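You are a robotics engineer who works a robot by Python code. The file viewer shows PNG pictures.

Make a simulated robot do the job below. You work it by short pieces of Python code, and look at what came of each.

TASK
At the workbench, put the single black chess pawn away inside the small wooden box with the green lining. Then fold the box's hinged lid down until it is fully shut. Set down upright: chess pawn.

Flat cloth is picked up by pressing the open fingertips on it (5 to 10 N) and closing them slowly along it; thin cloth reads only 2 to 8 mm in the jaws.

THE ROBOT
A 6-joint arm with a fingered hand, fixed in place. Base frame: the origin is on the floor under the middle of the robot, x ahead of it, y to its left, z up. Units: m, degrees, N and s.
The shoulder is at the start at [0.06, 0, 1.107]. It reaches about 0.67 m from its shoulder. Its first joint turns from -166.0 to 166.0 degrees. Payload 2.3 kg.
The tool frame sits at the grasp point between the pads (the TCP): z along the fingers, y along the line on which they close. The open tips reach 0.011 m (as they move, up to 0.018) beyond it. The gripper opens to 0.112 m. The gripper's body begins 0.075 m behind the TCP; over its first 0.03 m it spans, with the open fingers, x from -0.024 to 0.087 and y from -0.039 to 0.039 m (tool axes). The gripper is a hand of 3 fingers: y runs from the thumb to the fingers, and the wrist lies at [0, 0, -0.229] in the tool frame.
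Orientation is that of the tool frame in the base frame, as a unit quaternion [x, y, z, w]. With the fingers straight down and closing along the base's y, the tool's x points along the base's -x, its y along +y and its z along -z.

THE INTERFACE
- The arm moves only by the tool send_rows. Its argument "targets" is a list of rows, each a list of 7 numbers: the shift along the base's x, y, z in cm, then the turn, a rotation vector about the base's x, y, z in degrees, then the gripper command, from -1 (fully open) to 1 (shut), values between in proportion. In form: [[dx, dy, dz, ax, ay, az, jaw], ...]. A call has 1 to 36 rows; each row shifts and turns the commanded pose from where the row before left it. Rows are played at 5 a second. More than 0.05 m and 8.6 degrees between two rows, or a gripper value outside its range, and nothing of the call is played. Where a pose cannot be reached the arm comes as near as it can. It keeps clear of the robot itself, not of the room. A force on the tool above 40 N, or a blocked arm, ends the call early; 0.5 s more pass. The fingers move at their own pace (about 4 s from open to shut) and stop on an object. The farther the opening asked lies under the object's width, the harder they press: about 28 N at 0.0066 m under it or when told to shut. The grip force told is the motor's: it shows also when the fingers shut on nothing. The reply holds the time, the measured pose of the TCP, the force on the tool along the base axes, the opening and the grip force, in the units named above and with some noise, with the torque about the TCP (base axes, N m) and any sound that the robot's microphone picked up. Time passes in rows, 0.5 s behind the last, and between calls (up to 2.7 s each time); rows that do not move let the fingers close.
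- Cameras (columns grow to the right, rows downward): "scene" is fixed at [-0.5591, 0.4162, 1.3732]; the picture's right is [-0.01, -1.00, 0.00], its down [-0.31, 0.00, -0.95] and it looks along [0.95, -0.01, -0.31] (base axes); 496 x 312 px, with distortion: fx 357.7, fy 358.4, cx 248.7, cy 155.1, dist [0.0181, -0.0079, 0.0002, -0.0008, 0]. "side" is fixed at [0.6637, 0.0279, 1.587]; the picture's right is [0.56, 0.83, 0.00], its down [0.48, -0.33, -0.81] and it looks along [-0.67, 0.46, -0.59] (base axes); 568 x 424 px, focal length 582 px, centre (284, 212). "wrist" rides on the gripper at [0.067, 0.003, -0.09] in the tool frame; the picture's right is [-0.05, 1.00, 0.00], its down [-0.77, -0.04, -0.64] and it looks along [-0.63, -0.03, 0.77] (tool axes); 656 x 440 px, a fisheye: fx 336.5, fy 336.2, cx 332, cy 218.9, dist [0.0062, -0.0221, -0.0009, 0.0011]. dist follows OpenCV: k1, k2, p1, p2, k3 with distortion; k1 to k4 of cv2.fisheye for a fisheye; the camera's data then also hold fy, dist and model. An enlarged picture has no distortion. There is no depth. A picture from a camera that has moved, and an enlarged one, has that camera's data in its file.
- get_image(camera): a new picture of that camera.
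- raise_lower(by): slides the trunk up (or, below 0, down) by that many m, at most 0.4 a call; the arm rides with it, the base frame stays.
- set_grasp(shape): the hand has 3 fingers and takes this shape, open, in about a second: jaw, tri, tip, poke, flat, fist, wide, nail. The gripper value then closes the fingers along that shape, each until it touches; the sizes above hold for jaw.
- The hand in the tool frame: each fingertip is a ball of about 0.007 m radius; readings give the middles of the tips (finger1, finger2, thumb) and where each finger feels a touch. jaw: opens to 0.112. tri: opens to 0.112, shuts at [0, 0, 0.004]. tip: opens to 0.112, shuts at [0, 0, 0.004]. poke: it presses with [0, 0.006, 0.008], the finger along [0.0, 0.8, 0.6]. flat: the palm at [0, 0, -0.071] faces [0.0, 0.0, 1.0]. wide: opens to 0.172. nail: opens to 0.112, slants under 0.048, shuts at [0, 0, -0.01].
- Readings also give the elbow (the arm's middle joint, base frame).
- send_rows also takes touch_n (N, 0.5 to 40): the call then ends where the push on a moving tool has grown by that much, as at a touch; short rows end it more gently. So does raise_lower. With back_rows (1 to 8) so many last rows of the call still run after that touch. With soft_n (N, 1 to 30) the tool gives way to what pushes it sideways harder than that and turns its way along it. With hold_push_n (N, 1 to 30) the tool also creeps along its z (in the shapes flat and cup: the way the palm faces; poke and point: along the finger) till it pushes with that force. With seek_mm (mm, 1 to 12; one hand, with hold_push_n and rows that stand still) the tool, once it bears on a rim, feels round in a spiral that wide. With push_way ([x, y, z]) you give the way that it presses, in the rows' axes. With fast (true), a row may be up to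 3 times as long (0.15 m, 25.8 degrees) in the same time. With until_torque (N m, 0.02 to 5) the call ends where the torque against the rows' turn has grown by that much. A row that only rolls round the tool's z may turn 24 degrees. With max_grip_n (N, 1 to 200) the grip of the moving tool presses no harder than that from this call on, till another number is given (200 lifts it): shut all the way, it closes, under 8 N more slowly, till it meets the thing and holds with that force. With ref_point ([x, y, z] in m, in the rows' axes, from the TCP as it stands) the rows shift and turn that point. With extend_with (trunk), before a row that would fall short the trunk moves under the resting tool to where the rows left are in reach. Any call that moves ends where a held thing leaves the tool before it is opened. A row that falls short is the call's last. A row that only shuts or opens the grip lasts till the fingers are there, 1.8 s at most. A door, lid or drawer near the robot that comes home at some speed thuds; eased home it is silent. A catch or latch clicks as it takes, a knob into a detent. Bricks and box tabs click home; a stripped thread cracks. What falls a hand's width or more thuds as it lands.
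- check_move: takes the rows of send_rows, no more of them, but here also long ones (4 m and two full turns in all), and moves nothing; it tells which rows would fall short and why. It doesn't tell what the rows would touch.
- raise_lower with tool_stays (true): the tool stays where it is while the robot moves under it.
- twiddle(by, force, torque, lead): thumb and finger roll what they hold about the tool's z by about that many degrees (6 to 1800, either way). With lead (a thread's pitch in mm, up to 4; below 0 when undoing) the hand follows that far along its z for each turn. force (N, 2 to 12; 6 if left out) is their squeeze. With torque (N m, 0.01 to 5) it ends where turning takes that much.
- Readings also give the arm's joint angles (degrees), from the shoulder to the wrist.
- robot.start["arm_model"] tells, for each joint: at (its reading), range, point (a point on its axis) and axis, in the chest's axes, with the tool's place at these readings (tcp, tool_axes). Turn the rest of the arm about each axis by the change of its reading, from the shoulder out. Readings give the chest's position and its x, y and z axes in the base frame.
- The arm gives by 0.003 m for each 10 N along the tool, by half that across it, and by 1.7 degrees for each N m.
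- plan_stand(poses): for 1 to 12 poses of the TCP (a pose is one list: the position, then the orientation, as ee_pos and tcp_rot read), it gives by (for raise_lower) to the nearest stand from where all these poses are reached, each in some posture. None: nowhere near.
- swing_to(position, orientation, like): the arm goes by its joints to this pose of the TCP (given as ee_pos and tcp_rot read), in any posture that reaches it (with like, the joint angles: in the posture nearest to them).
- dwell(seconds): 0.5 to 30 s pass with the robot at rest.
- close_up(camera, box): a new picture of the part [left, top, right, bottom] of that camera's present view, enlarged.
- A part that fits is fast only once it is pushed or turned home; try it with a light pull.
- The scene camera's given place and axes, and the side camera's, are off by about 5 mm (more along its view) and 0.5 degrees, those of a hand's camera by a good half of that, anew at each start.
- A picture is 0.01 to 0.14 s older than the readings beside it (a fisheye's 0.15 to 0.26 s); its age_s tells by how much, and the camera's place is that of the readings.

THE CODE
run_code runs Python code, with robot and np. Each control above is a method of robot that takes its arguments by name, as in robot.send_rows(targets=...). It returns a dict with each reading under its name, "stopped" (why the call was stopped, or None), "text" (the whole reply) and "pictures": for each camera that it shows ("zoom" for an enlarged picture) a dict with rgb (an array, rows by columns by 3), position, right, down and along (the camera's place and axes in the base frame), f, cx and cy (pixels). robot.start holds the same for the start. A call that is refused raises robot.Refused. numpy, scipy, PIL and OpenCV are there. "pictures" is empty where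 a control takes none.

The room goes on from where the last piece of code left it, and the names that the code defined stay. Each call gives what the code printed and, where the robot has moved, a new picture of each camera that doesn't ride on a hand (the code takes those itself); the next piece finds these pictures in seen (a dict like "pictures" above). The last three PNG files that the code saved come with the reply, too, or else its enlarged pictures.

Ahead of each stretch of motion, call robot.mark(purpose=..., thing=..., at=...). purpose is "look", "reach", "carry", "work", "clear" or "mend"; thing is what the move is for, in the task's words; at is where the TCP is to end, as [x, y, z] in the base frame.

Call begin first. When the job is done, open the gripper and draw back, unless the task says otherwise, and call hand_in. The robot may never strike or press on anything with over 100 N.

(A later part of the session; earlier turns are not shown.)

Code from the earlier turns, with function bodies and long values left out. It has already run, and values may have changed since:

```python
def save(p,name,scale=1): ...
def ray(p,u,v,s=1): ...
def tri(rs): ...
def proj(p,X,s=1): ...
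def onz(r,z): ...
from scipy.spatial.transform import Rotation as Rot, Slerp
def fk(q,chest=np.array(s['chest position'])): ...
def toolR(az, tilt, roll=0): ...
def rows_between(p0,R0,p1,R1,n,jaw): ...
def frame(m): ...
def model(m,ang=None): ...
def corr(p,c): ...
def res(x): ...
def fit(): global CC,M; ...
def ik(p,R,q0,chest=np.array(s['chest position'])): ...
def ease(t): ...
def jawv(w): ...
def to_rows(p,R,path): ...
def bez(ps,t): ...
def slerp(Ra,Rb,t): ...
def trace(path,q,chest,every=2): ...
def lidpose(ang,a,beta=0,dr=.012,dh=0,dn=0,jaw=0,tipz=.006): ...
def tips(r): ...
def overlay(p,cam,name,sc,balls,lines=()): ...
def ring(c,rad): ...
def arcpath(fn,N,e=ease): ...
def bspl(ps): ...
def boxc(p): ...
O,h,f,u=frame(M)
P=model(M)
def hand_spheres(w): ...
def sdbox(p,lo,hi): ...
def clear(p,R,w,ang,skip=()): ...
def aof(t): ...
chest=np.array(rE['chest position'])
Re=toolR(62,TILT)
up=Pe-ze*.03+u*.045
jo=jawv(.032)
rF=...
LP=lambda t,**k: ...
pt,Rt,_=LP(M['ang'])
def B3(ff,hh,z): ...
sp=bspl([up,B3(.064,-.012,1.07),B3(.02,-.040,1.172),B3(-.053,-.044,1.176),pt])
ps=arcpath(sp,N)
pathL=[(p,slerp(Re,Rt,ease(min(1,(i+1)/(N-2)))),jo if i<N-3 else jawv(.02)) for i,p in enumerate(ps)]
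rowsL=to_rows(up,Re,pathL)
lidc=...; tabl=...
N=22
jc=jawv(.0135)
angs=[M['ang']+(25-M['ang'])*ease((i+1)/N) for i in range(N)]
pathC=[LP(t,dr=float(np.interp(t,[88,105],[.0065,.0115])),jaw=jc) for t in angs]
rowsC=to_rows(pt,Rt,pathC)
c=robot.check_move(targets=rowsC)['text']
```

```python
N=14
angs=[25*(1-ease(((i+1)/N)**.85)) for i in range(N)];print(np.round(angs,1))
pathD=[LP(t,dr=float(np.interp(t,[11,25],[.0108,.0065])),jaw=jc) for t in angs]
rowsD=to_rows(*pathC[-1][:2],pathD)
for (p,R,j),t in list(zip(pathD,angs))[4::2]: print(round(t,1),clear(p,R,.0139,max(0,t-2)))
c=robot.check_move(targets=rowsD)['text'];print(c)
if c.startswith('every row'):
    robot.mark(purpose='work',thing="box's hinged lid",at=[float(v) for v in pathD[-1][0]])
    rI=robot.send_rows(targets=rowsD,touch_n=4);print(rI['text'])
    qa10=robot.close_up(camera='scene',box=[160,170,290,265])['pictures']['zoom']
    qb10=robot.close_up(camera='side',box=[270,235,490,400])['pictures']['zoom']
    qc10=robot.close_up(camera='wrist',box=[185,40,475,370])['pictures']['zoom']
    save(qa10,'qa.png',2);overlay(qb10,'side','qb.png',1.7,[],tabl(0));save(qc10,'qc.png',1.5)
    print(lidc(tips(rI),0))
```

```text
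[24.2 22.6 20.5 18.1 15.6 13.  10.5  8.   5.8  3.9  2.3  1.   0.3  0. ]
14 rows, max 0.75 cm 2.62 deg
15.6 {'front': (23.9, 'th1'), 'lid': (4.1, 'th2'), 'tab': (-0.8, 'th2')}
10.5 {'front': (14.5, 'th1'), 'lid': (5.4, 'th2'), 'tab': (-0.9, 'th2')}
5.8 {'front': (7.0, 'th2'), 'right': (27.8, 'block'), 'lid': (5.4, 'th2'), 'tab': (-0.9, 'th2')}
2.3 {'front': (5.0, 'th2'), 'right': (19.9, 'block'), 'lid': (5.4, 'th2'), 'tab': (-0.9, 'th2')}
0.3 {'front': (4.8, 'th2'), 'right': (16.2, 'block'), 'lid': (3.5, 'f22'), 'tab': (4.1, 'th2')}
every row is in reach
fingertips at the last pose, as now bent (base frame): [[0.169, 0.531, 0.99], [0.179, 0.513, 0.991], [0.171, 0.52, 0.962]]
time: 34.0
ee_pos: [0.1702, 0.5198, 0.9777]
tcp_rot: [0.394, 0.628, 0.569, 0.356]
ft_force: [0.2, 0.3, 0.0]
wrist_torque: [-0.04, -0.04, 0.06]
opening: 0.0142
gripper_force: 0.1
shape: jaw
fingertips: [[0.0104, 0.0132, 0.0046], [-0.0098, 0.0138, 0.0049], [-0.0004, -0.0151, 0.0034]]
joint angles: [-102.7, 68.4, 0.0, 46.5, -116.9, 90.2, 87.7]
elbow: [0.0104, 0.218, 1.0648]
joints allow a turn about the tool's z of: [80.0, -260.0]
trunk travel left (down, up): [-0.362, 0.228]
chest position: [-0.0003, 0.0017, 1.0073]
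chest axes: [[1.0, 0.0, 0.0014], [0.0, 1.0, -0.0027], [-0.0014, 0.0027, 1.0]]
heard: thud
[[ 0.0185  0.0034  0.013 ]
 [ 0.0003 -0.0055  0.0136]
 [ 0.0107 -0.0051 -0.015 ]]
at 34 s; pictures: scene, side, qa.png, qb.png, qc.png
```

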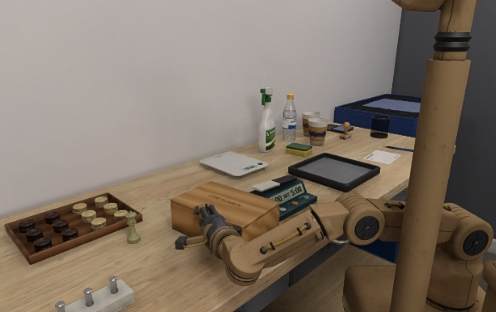

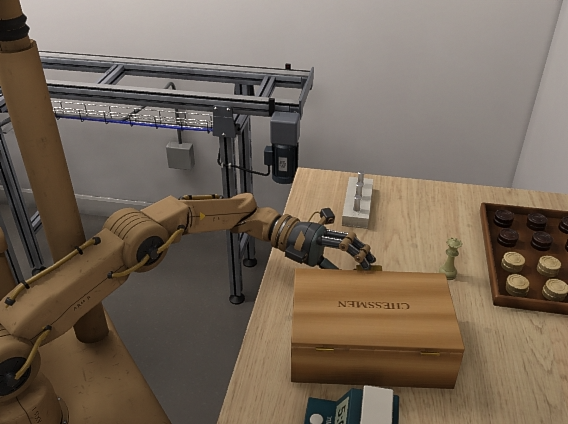

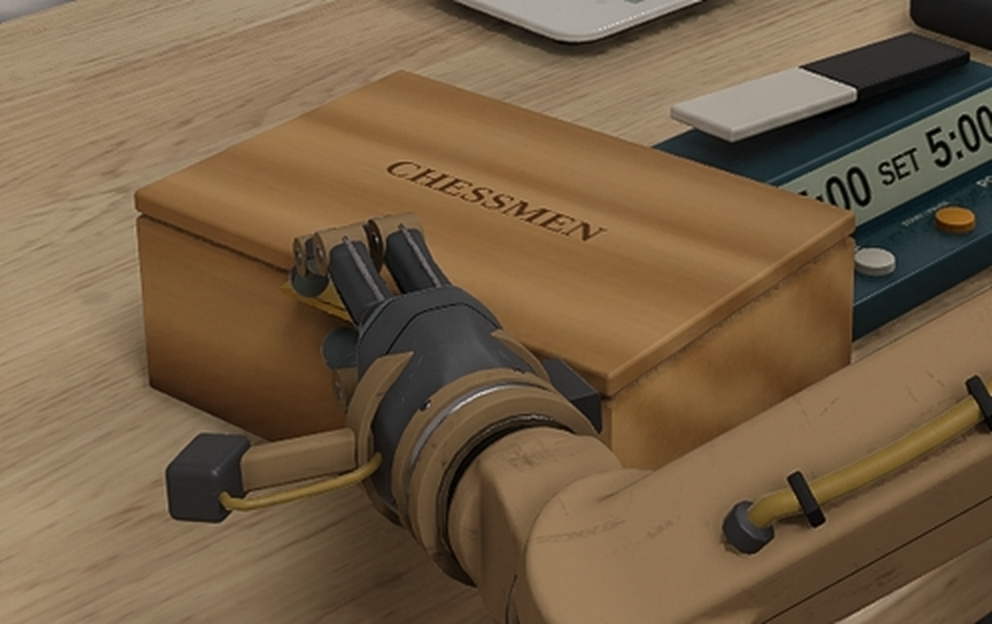

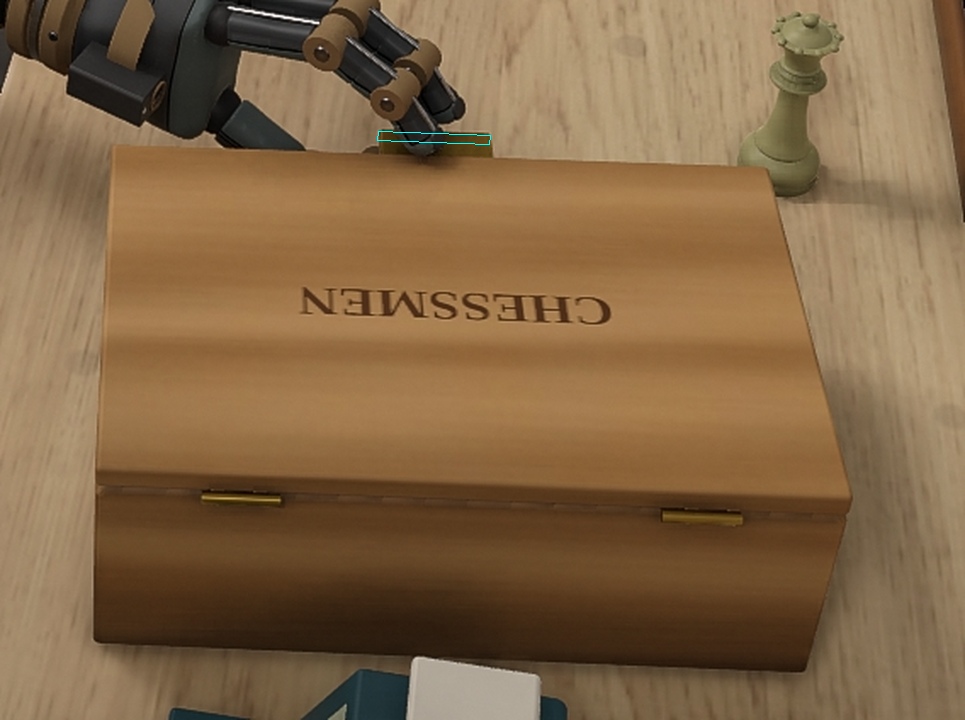

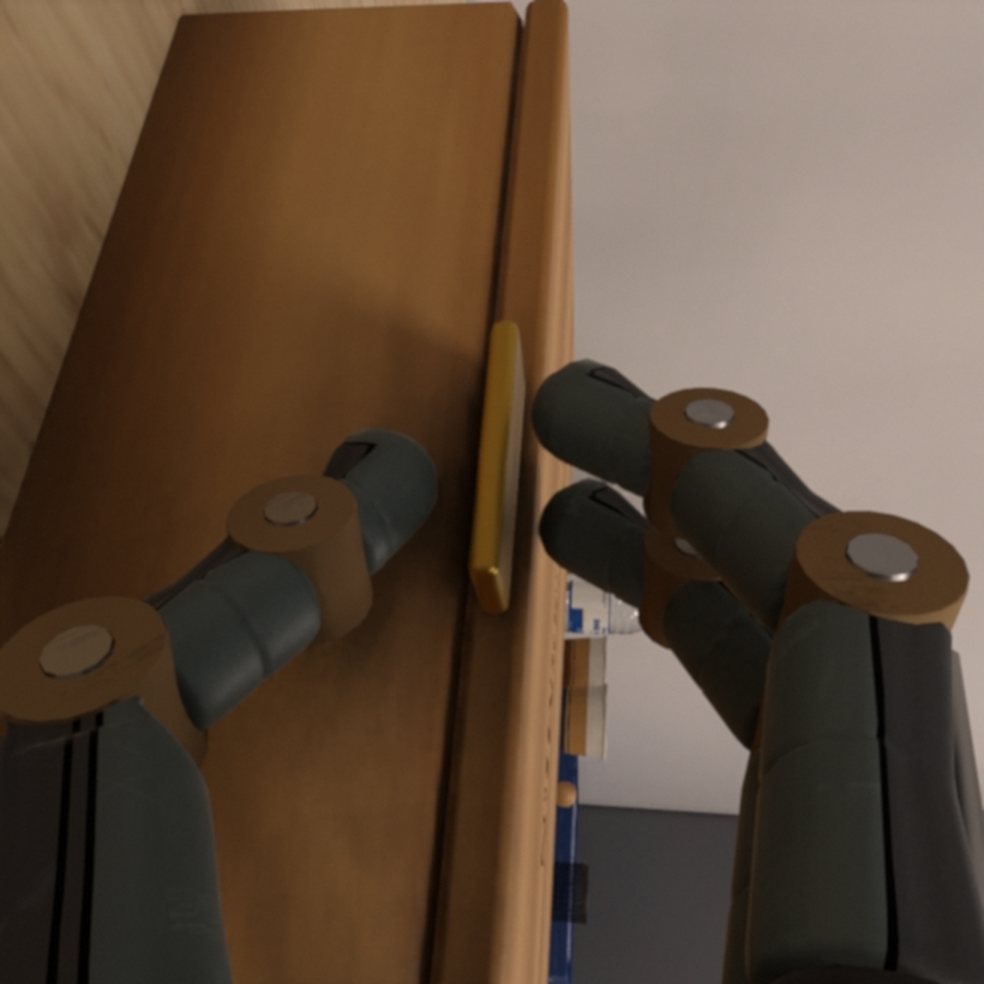

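```python
p0,Rl,_=pathD[-1]
end=p0+f*.045-h*.085+u*.095
N=16
Rend=Rot.from_rotvec(Rl.as_matrix()[:,0]*np.radians(12))*Rl
print(Rl.as_matrix()[:,2],Rend.as_matrix()[:,2])
pathE=[]
for i in range(N):
    t=ease((i+1)/N)
    pathE.append((bez([p0,p0+f*.03-h*.04,p0+f*.043-h*.07+u*.04,end],t),slerp(Rl,Rend,t),jawv(min(.112,.014+.007*(i+1)))))
rowsE=to_rows(p0,Rl,pathE)
cl=[clear(p,R,(1-j)*.056,0) for p,R,j in pathE]
for a in cl: print(a)
worst=min([v[0] for a in cl for v in a.values()])
c=robot.check_move(targets=rowsE)['text'];print(c,worst)
if c.startswith('every row') and worst>3:
    robot.mark(purpose='clear',thing="box's hinged lid",at=[float(v) for v in end])
    rJ=robot.send_rows(targets=rowsE);print(rJ['text'])
    qa11=robot.close_up(camera='scene',box=[160,170,290,265])['pictures']['zoom']
    qb11=robot.close_up(camera='side',box=[270,235,490,400])['pictures']['zoom']
    w3=robot.get_image(camera='wrist')['pictures']['wrist']
    P0m=model(M,0)
    save(qa11,'qa.png',2);overlay(qb11,'side','qb.png',1.7,[],[[P0m[k] for k in('lowRout','lidRout','lidLout','lowLout')],[P0m['BRbot'],P0m['BLbot']]]);save(w3,'w1.png',1.5)
```

```text
[ 0.8953  0.433  -0.1045] [ 0.8562  0.414  -0.309 ]
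16 rows, max 1.33 cm 1.12 deg
{'front': (6.0, 'th2'), 'right': (16.6, 'block'), 'lid': (6.4, 'f22'), 'tab': (8.4, 'th2')}
{'front': (9.0, 'th2'), 'right': (19.3, 'block'), 'lid': (10.5, 'f22'), 'tab': (11.7, 'th2')}
{'front': (13.4, 'th2'), 'right': (23.6, 'block'), 'lid': (15.7, 'f22'), 'tab': (14.8, 'th2')}
{'front': (18.7, 'th2'), 'right': (29.9, 'block'), 'lid': (22.4, 'f22'), 'tab': (18.6, 'th2')}
{'front': (24.5, 'th2'), 'tab': (24.4, 'th2')}
{}
{}
{}
{}
{}
{}
{}
{}
{}
{}
{}
would fall short: row 8, 9, 10, 11, 12, 13, 14, 15 (row 8: the arm would meet the robot's body; short by 0.004 m and 0.0 degrees; no clear posture reaches the last pose from here; it does with the tool turned by [-3.0, 22.0, 20.0] degrees about the base axes; with extend_with the robot looks for a place from which the rows are in reach)
fingertips at the last pose, as now bent (base frame): [[0.084, 0.491, 1.084], [0.094, 0.474, 1.084], [0.08, 0.478, 1.057]] 6.0
at 34 s; pictures: scene, side
```

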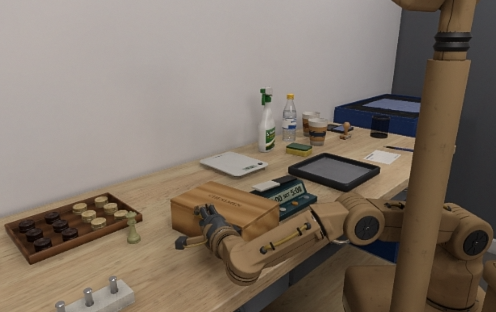

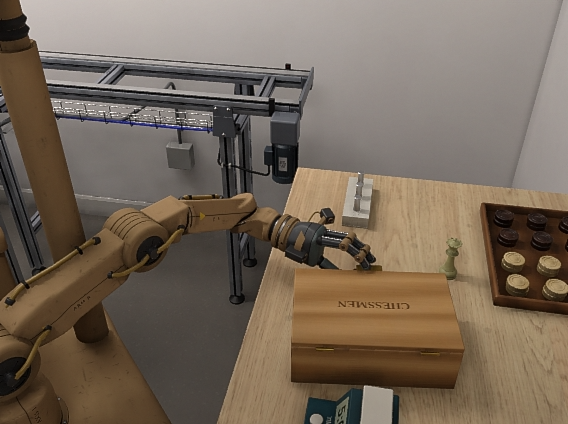

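```python
end=p0+f*.035-h*.075+u*.115
Rend=Rot.from_euler('z',24,degrees=True)*Rot.from_rotvec(Rl.as_matrix()[:,0]*np.radians(18))*Rl
N=17;pathE=[]
for i in range(N):
    t=ease((i+1)/N)
    pathE.append((bez([p0,p0+f*.03-h*.032,p0+f*.036-h*.06+u*.05,end],t),slerp(Rl,Rend,t),jawv(min(.112,.014+.007*(i+1)))))
rowsE=to_rows(p0,Rl,pathE);trace(pathE,rI['joint angles'],chest)
cl=[clear(p,R,(1-j)*.056,0) for p,R,j in pathE]+[clear(p,R,.014,0) for p,R,j in pathE[:8]]
for a in cl: print(a)
worst=min([v[0] for a in cl for v in a.values()])
c=robot.check_move(targets=rowsE)['text'];print(c,worst)
if c.startswith('every row') and worst>2.5:
    robot.mark(purpose='clear',thing="box's hinged lid",at=[float(v) for v in end])
    rJ=robot.send_rows(targets=rowsE);print(rJ['text'])
    qa11=robot.close_up(camera='scene',box=[160,170,290,265])['pictures']['zoom']
    qb11=robot.close_up(camera='side',box=[270,235,490,400])['pictures']['zoom']
    w3=robot.get_image(camera='wrist')['pictures']['wrist']
    P0m=model(M,0)
    save(qa11,'qa.png',2);overlay(qb11,'side','qb.png',1.7,[],[[P0m[k] for k in('lowRout','lidRout','lidLout','lowLout')],[P0m['BRbot'],P0m['BLbot']]]);save(w3,'w1.png',1.5)
```

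```text
17 rows, max 1.41 cm 2.64 deg
0 [0.1677 0.5193 0.9778] [-103.   69.    0.   44. -116.   90.   86.] 0.0
2 [0.1588 0.5174 0.9788] [-104.   66.    0.   50. -115.   88.   89.] 0.0
4 [0.1447 0.5136 0.984 ] [-105.   60.    0.   58. -113.   85.   91.] 0.0
6 [0.1295 0.5076 0.9965] [-107.   52.    0.   67. -110.   81.   93.] 0.0
8 [0.1163 0.5002 1.0166] [-108.   44.    0.   74. -106.   76.   92.] 0.0
10 [0.1064 0.4927 1.0416] [-108.   36.    0.   78. -101.   71.   87.] 0.0
12 [0.1001 0.4865 1.0665] [-108.   30.    0.   79.  -95.   67.   80.] 0.0
14 [0.0968 0.4824 1.0854] [-107.   26.    0.   78.  -89.   65.   74.] 0.0
16 [0.0958 0.4809 1.0928] [-107.   25.    0.   78.  -87.   65.   71.] 0.0
{'front': (5.8, 'th2'), 'right': (16.2, 'block'), 'lid': (6.4, 'f22'), 'tab': (8.4, 'th2')}
{'front': (8.5, 'th2'), 'right': (17.8, 'block'), 'lid': (10.4, 'f22'), 'tab': (11.7, 'th2')}
{'front': (12.4, 'th2'), 'right': (20.5, 'block'), 'lid': (15.4, 'f22'), 'tab': (14.7, 'th2')}
{'front': (17.0, 'th2'), 'right': (24.2, 'block'), 'lid': (19.4, 'block'), 'tab': (17.4, 'th2')}
{'front': (21.9, 'th2'), 'right': (29.6, 'block'), 'lid': (24.3, 'block'), 'tab': (20.8, 'th2')}
{'front': (26.7, 'th2'), 'tab': (25.3, 'th2')}
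{}
{}
{}
{}
{}
{}
{}
{}
{}
{}
{}
{'front': (5.7, 'th2'), 'right': (16.2, 'block'), 'lid': (3.0, 'f22'), 'tab': (4.9, 'th2')}
{'front': (8.2, 'th2'), 'right': (17.8, 'block'), 'lid': (4.0, 'f22'), 'tab': (4.7, 'th2')}
{'front': (11.9, 'th2'), 'right': (20.5, 'block'), 'lid': (6.5, 'f22'), 'tab': (4.4, 'th2')}
{'front': (16.3, 'th2'), 'right': (24.2, 'block'), 'lid': (10.6, 'f22'), 'tab': (4.7, 'th2')}
{'front': (21.0, 'th2'), 'right': (29.6, 'block'), 'lid': (16.2, 'f22'), 'tab': (7.4, 'th2')}
{'front': (25.6, 'th2'), 'lid': (22.9, 'f22'), 'tab': (13.9, 'th2')}
{'lid': (29.4, 'th2'), 'tab': (22.0, 'th2')}
{}
every row is in reach
fingertips at the last pose, as now bent (base frame): [[0.093, 0.494, 1.103], [0.11, 0.482, 1.103], [0.093, 0.478, 1.078]] 3.0
time: 37.7
ee_pos: [0.0942, 0.4795, 1.0938]
tcp_rot: [0.288, 0.787, 0.513, 0.185]
ft_force: [-0.7, 0.1, -0.2]
wrist_torque: [0.02, 0.04, -0.02]
opening: 0.1111
gripper_force: 0.0
shape: jaw
fingertips: [[0.0106, 0.0626, 0.0045], [-0.0096, 0.0628, 0.0054], [-0.0002, -0.0644, 0.0025]]
joint angles: [-107.1, 23.5, 0.0, 79.5, -87.2, 64.2, 72.4]
elbow: [0.0247, 0.1151, 1.2027]
joints allow a turn about the tool's z of: [100.0, -240.0]
trunk travel left (down, up): [-0.362, 0.228]
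chest position: [-0.0003, 0.0012, 1.0073]
chest axes: [[1.0, 0.0, 0.0014], [0.0, 1.0, -0.0022], [-0.0014, 0.0022, 1.0]]
at 38 s; pictures: scene, side, qa.png, qb.png, w1.png
```

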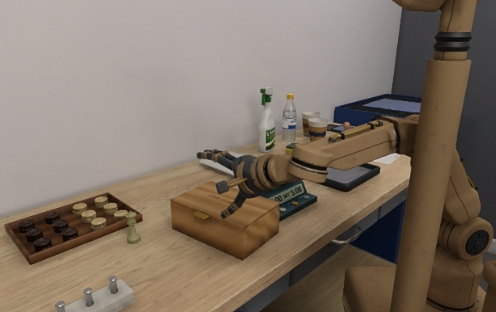

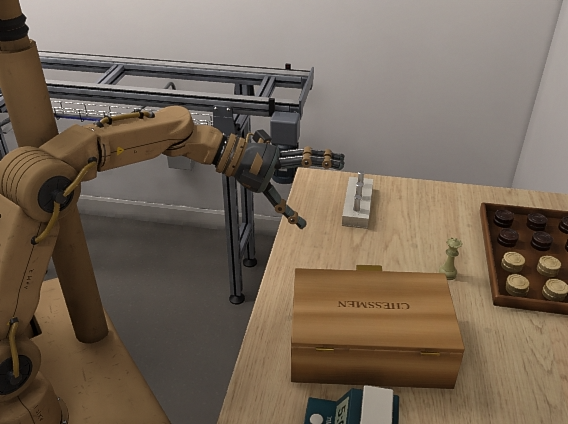

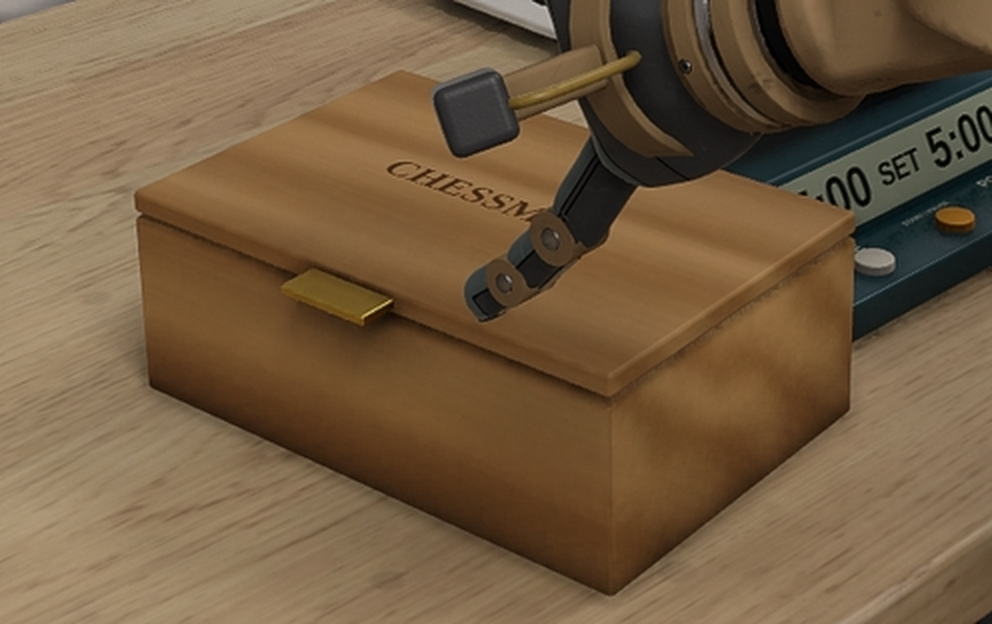

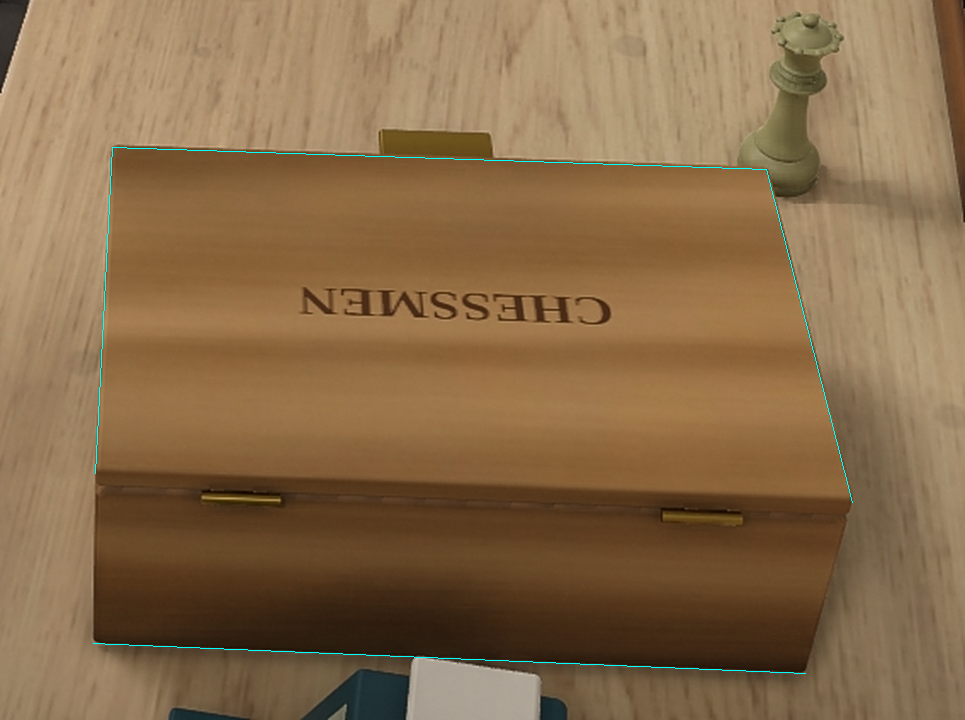

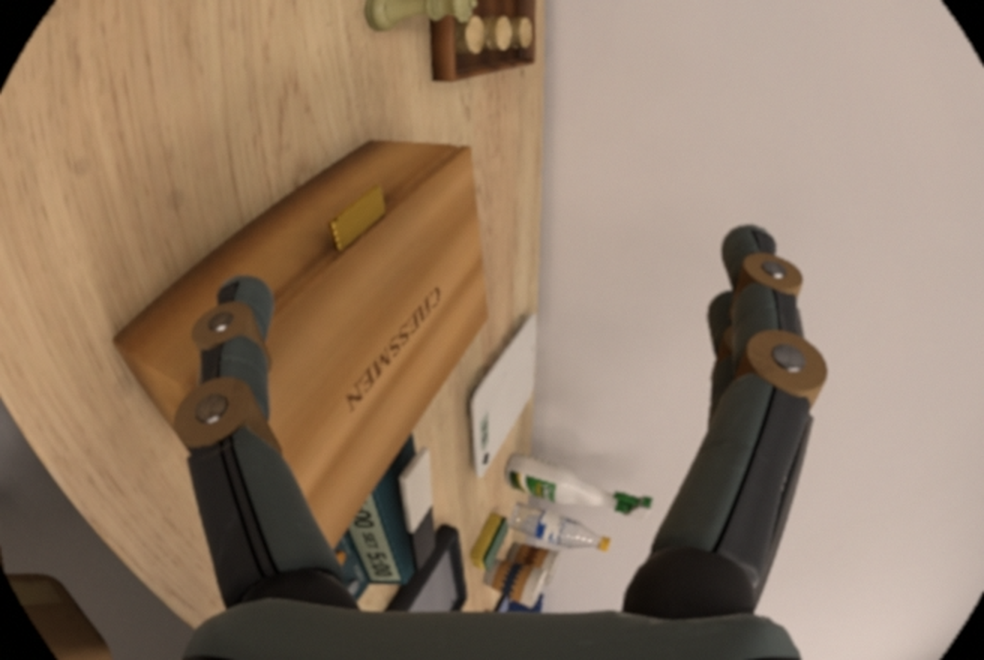

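Request:
hand_in()

```text
Handed in.
```

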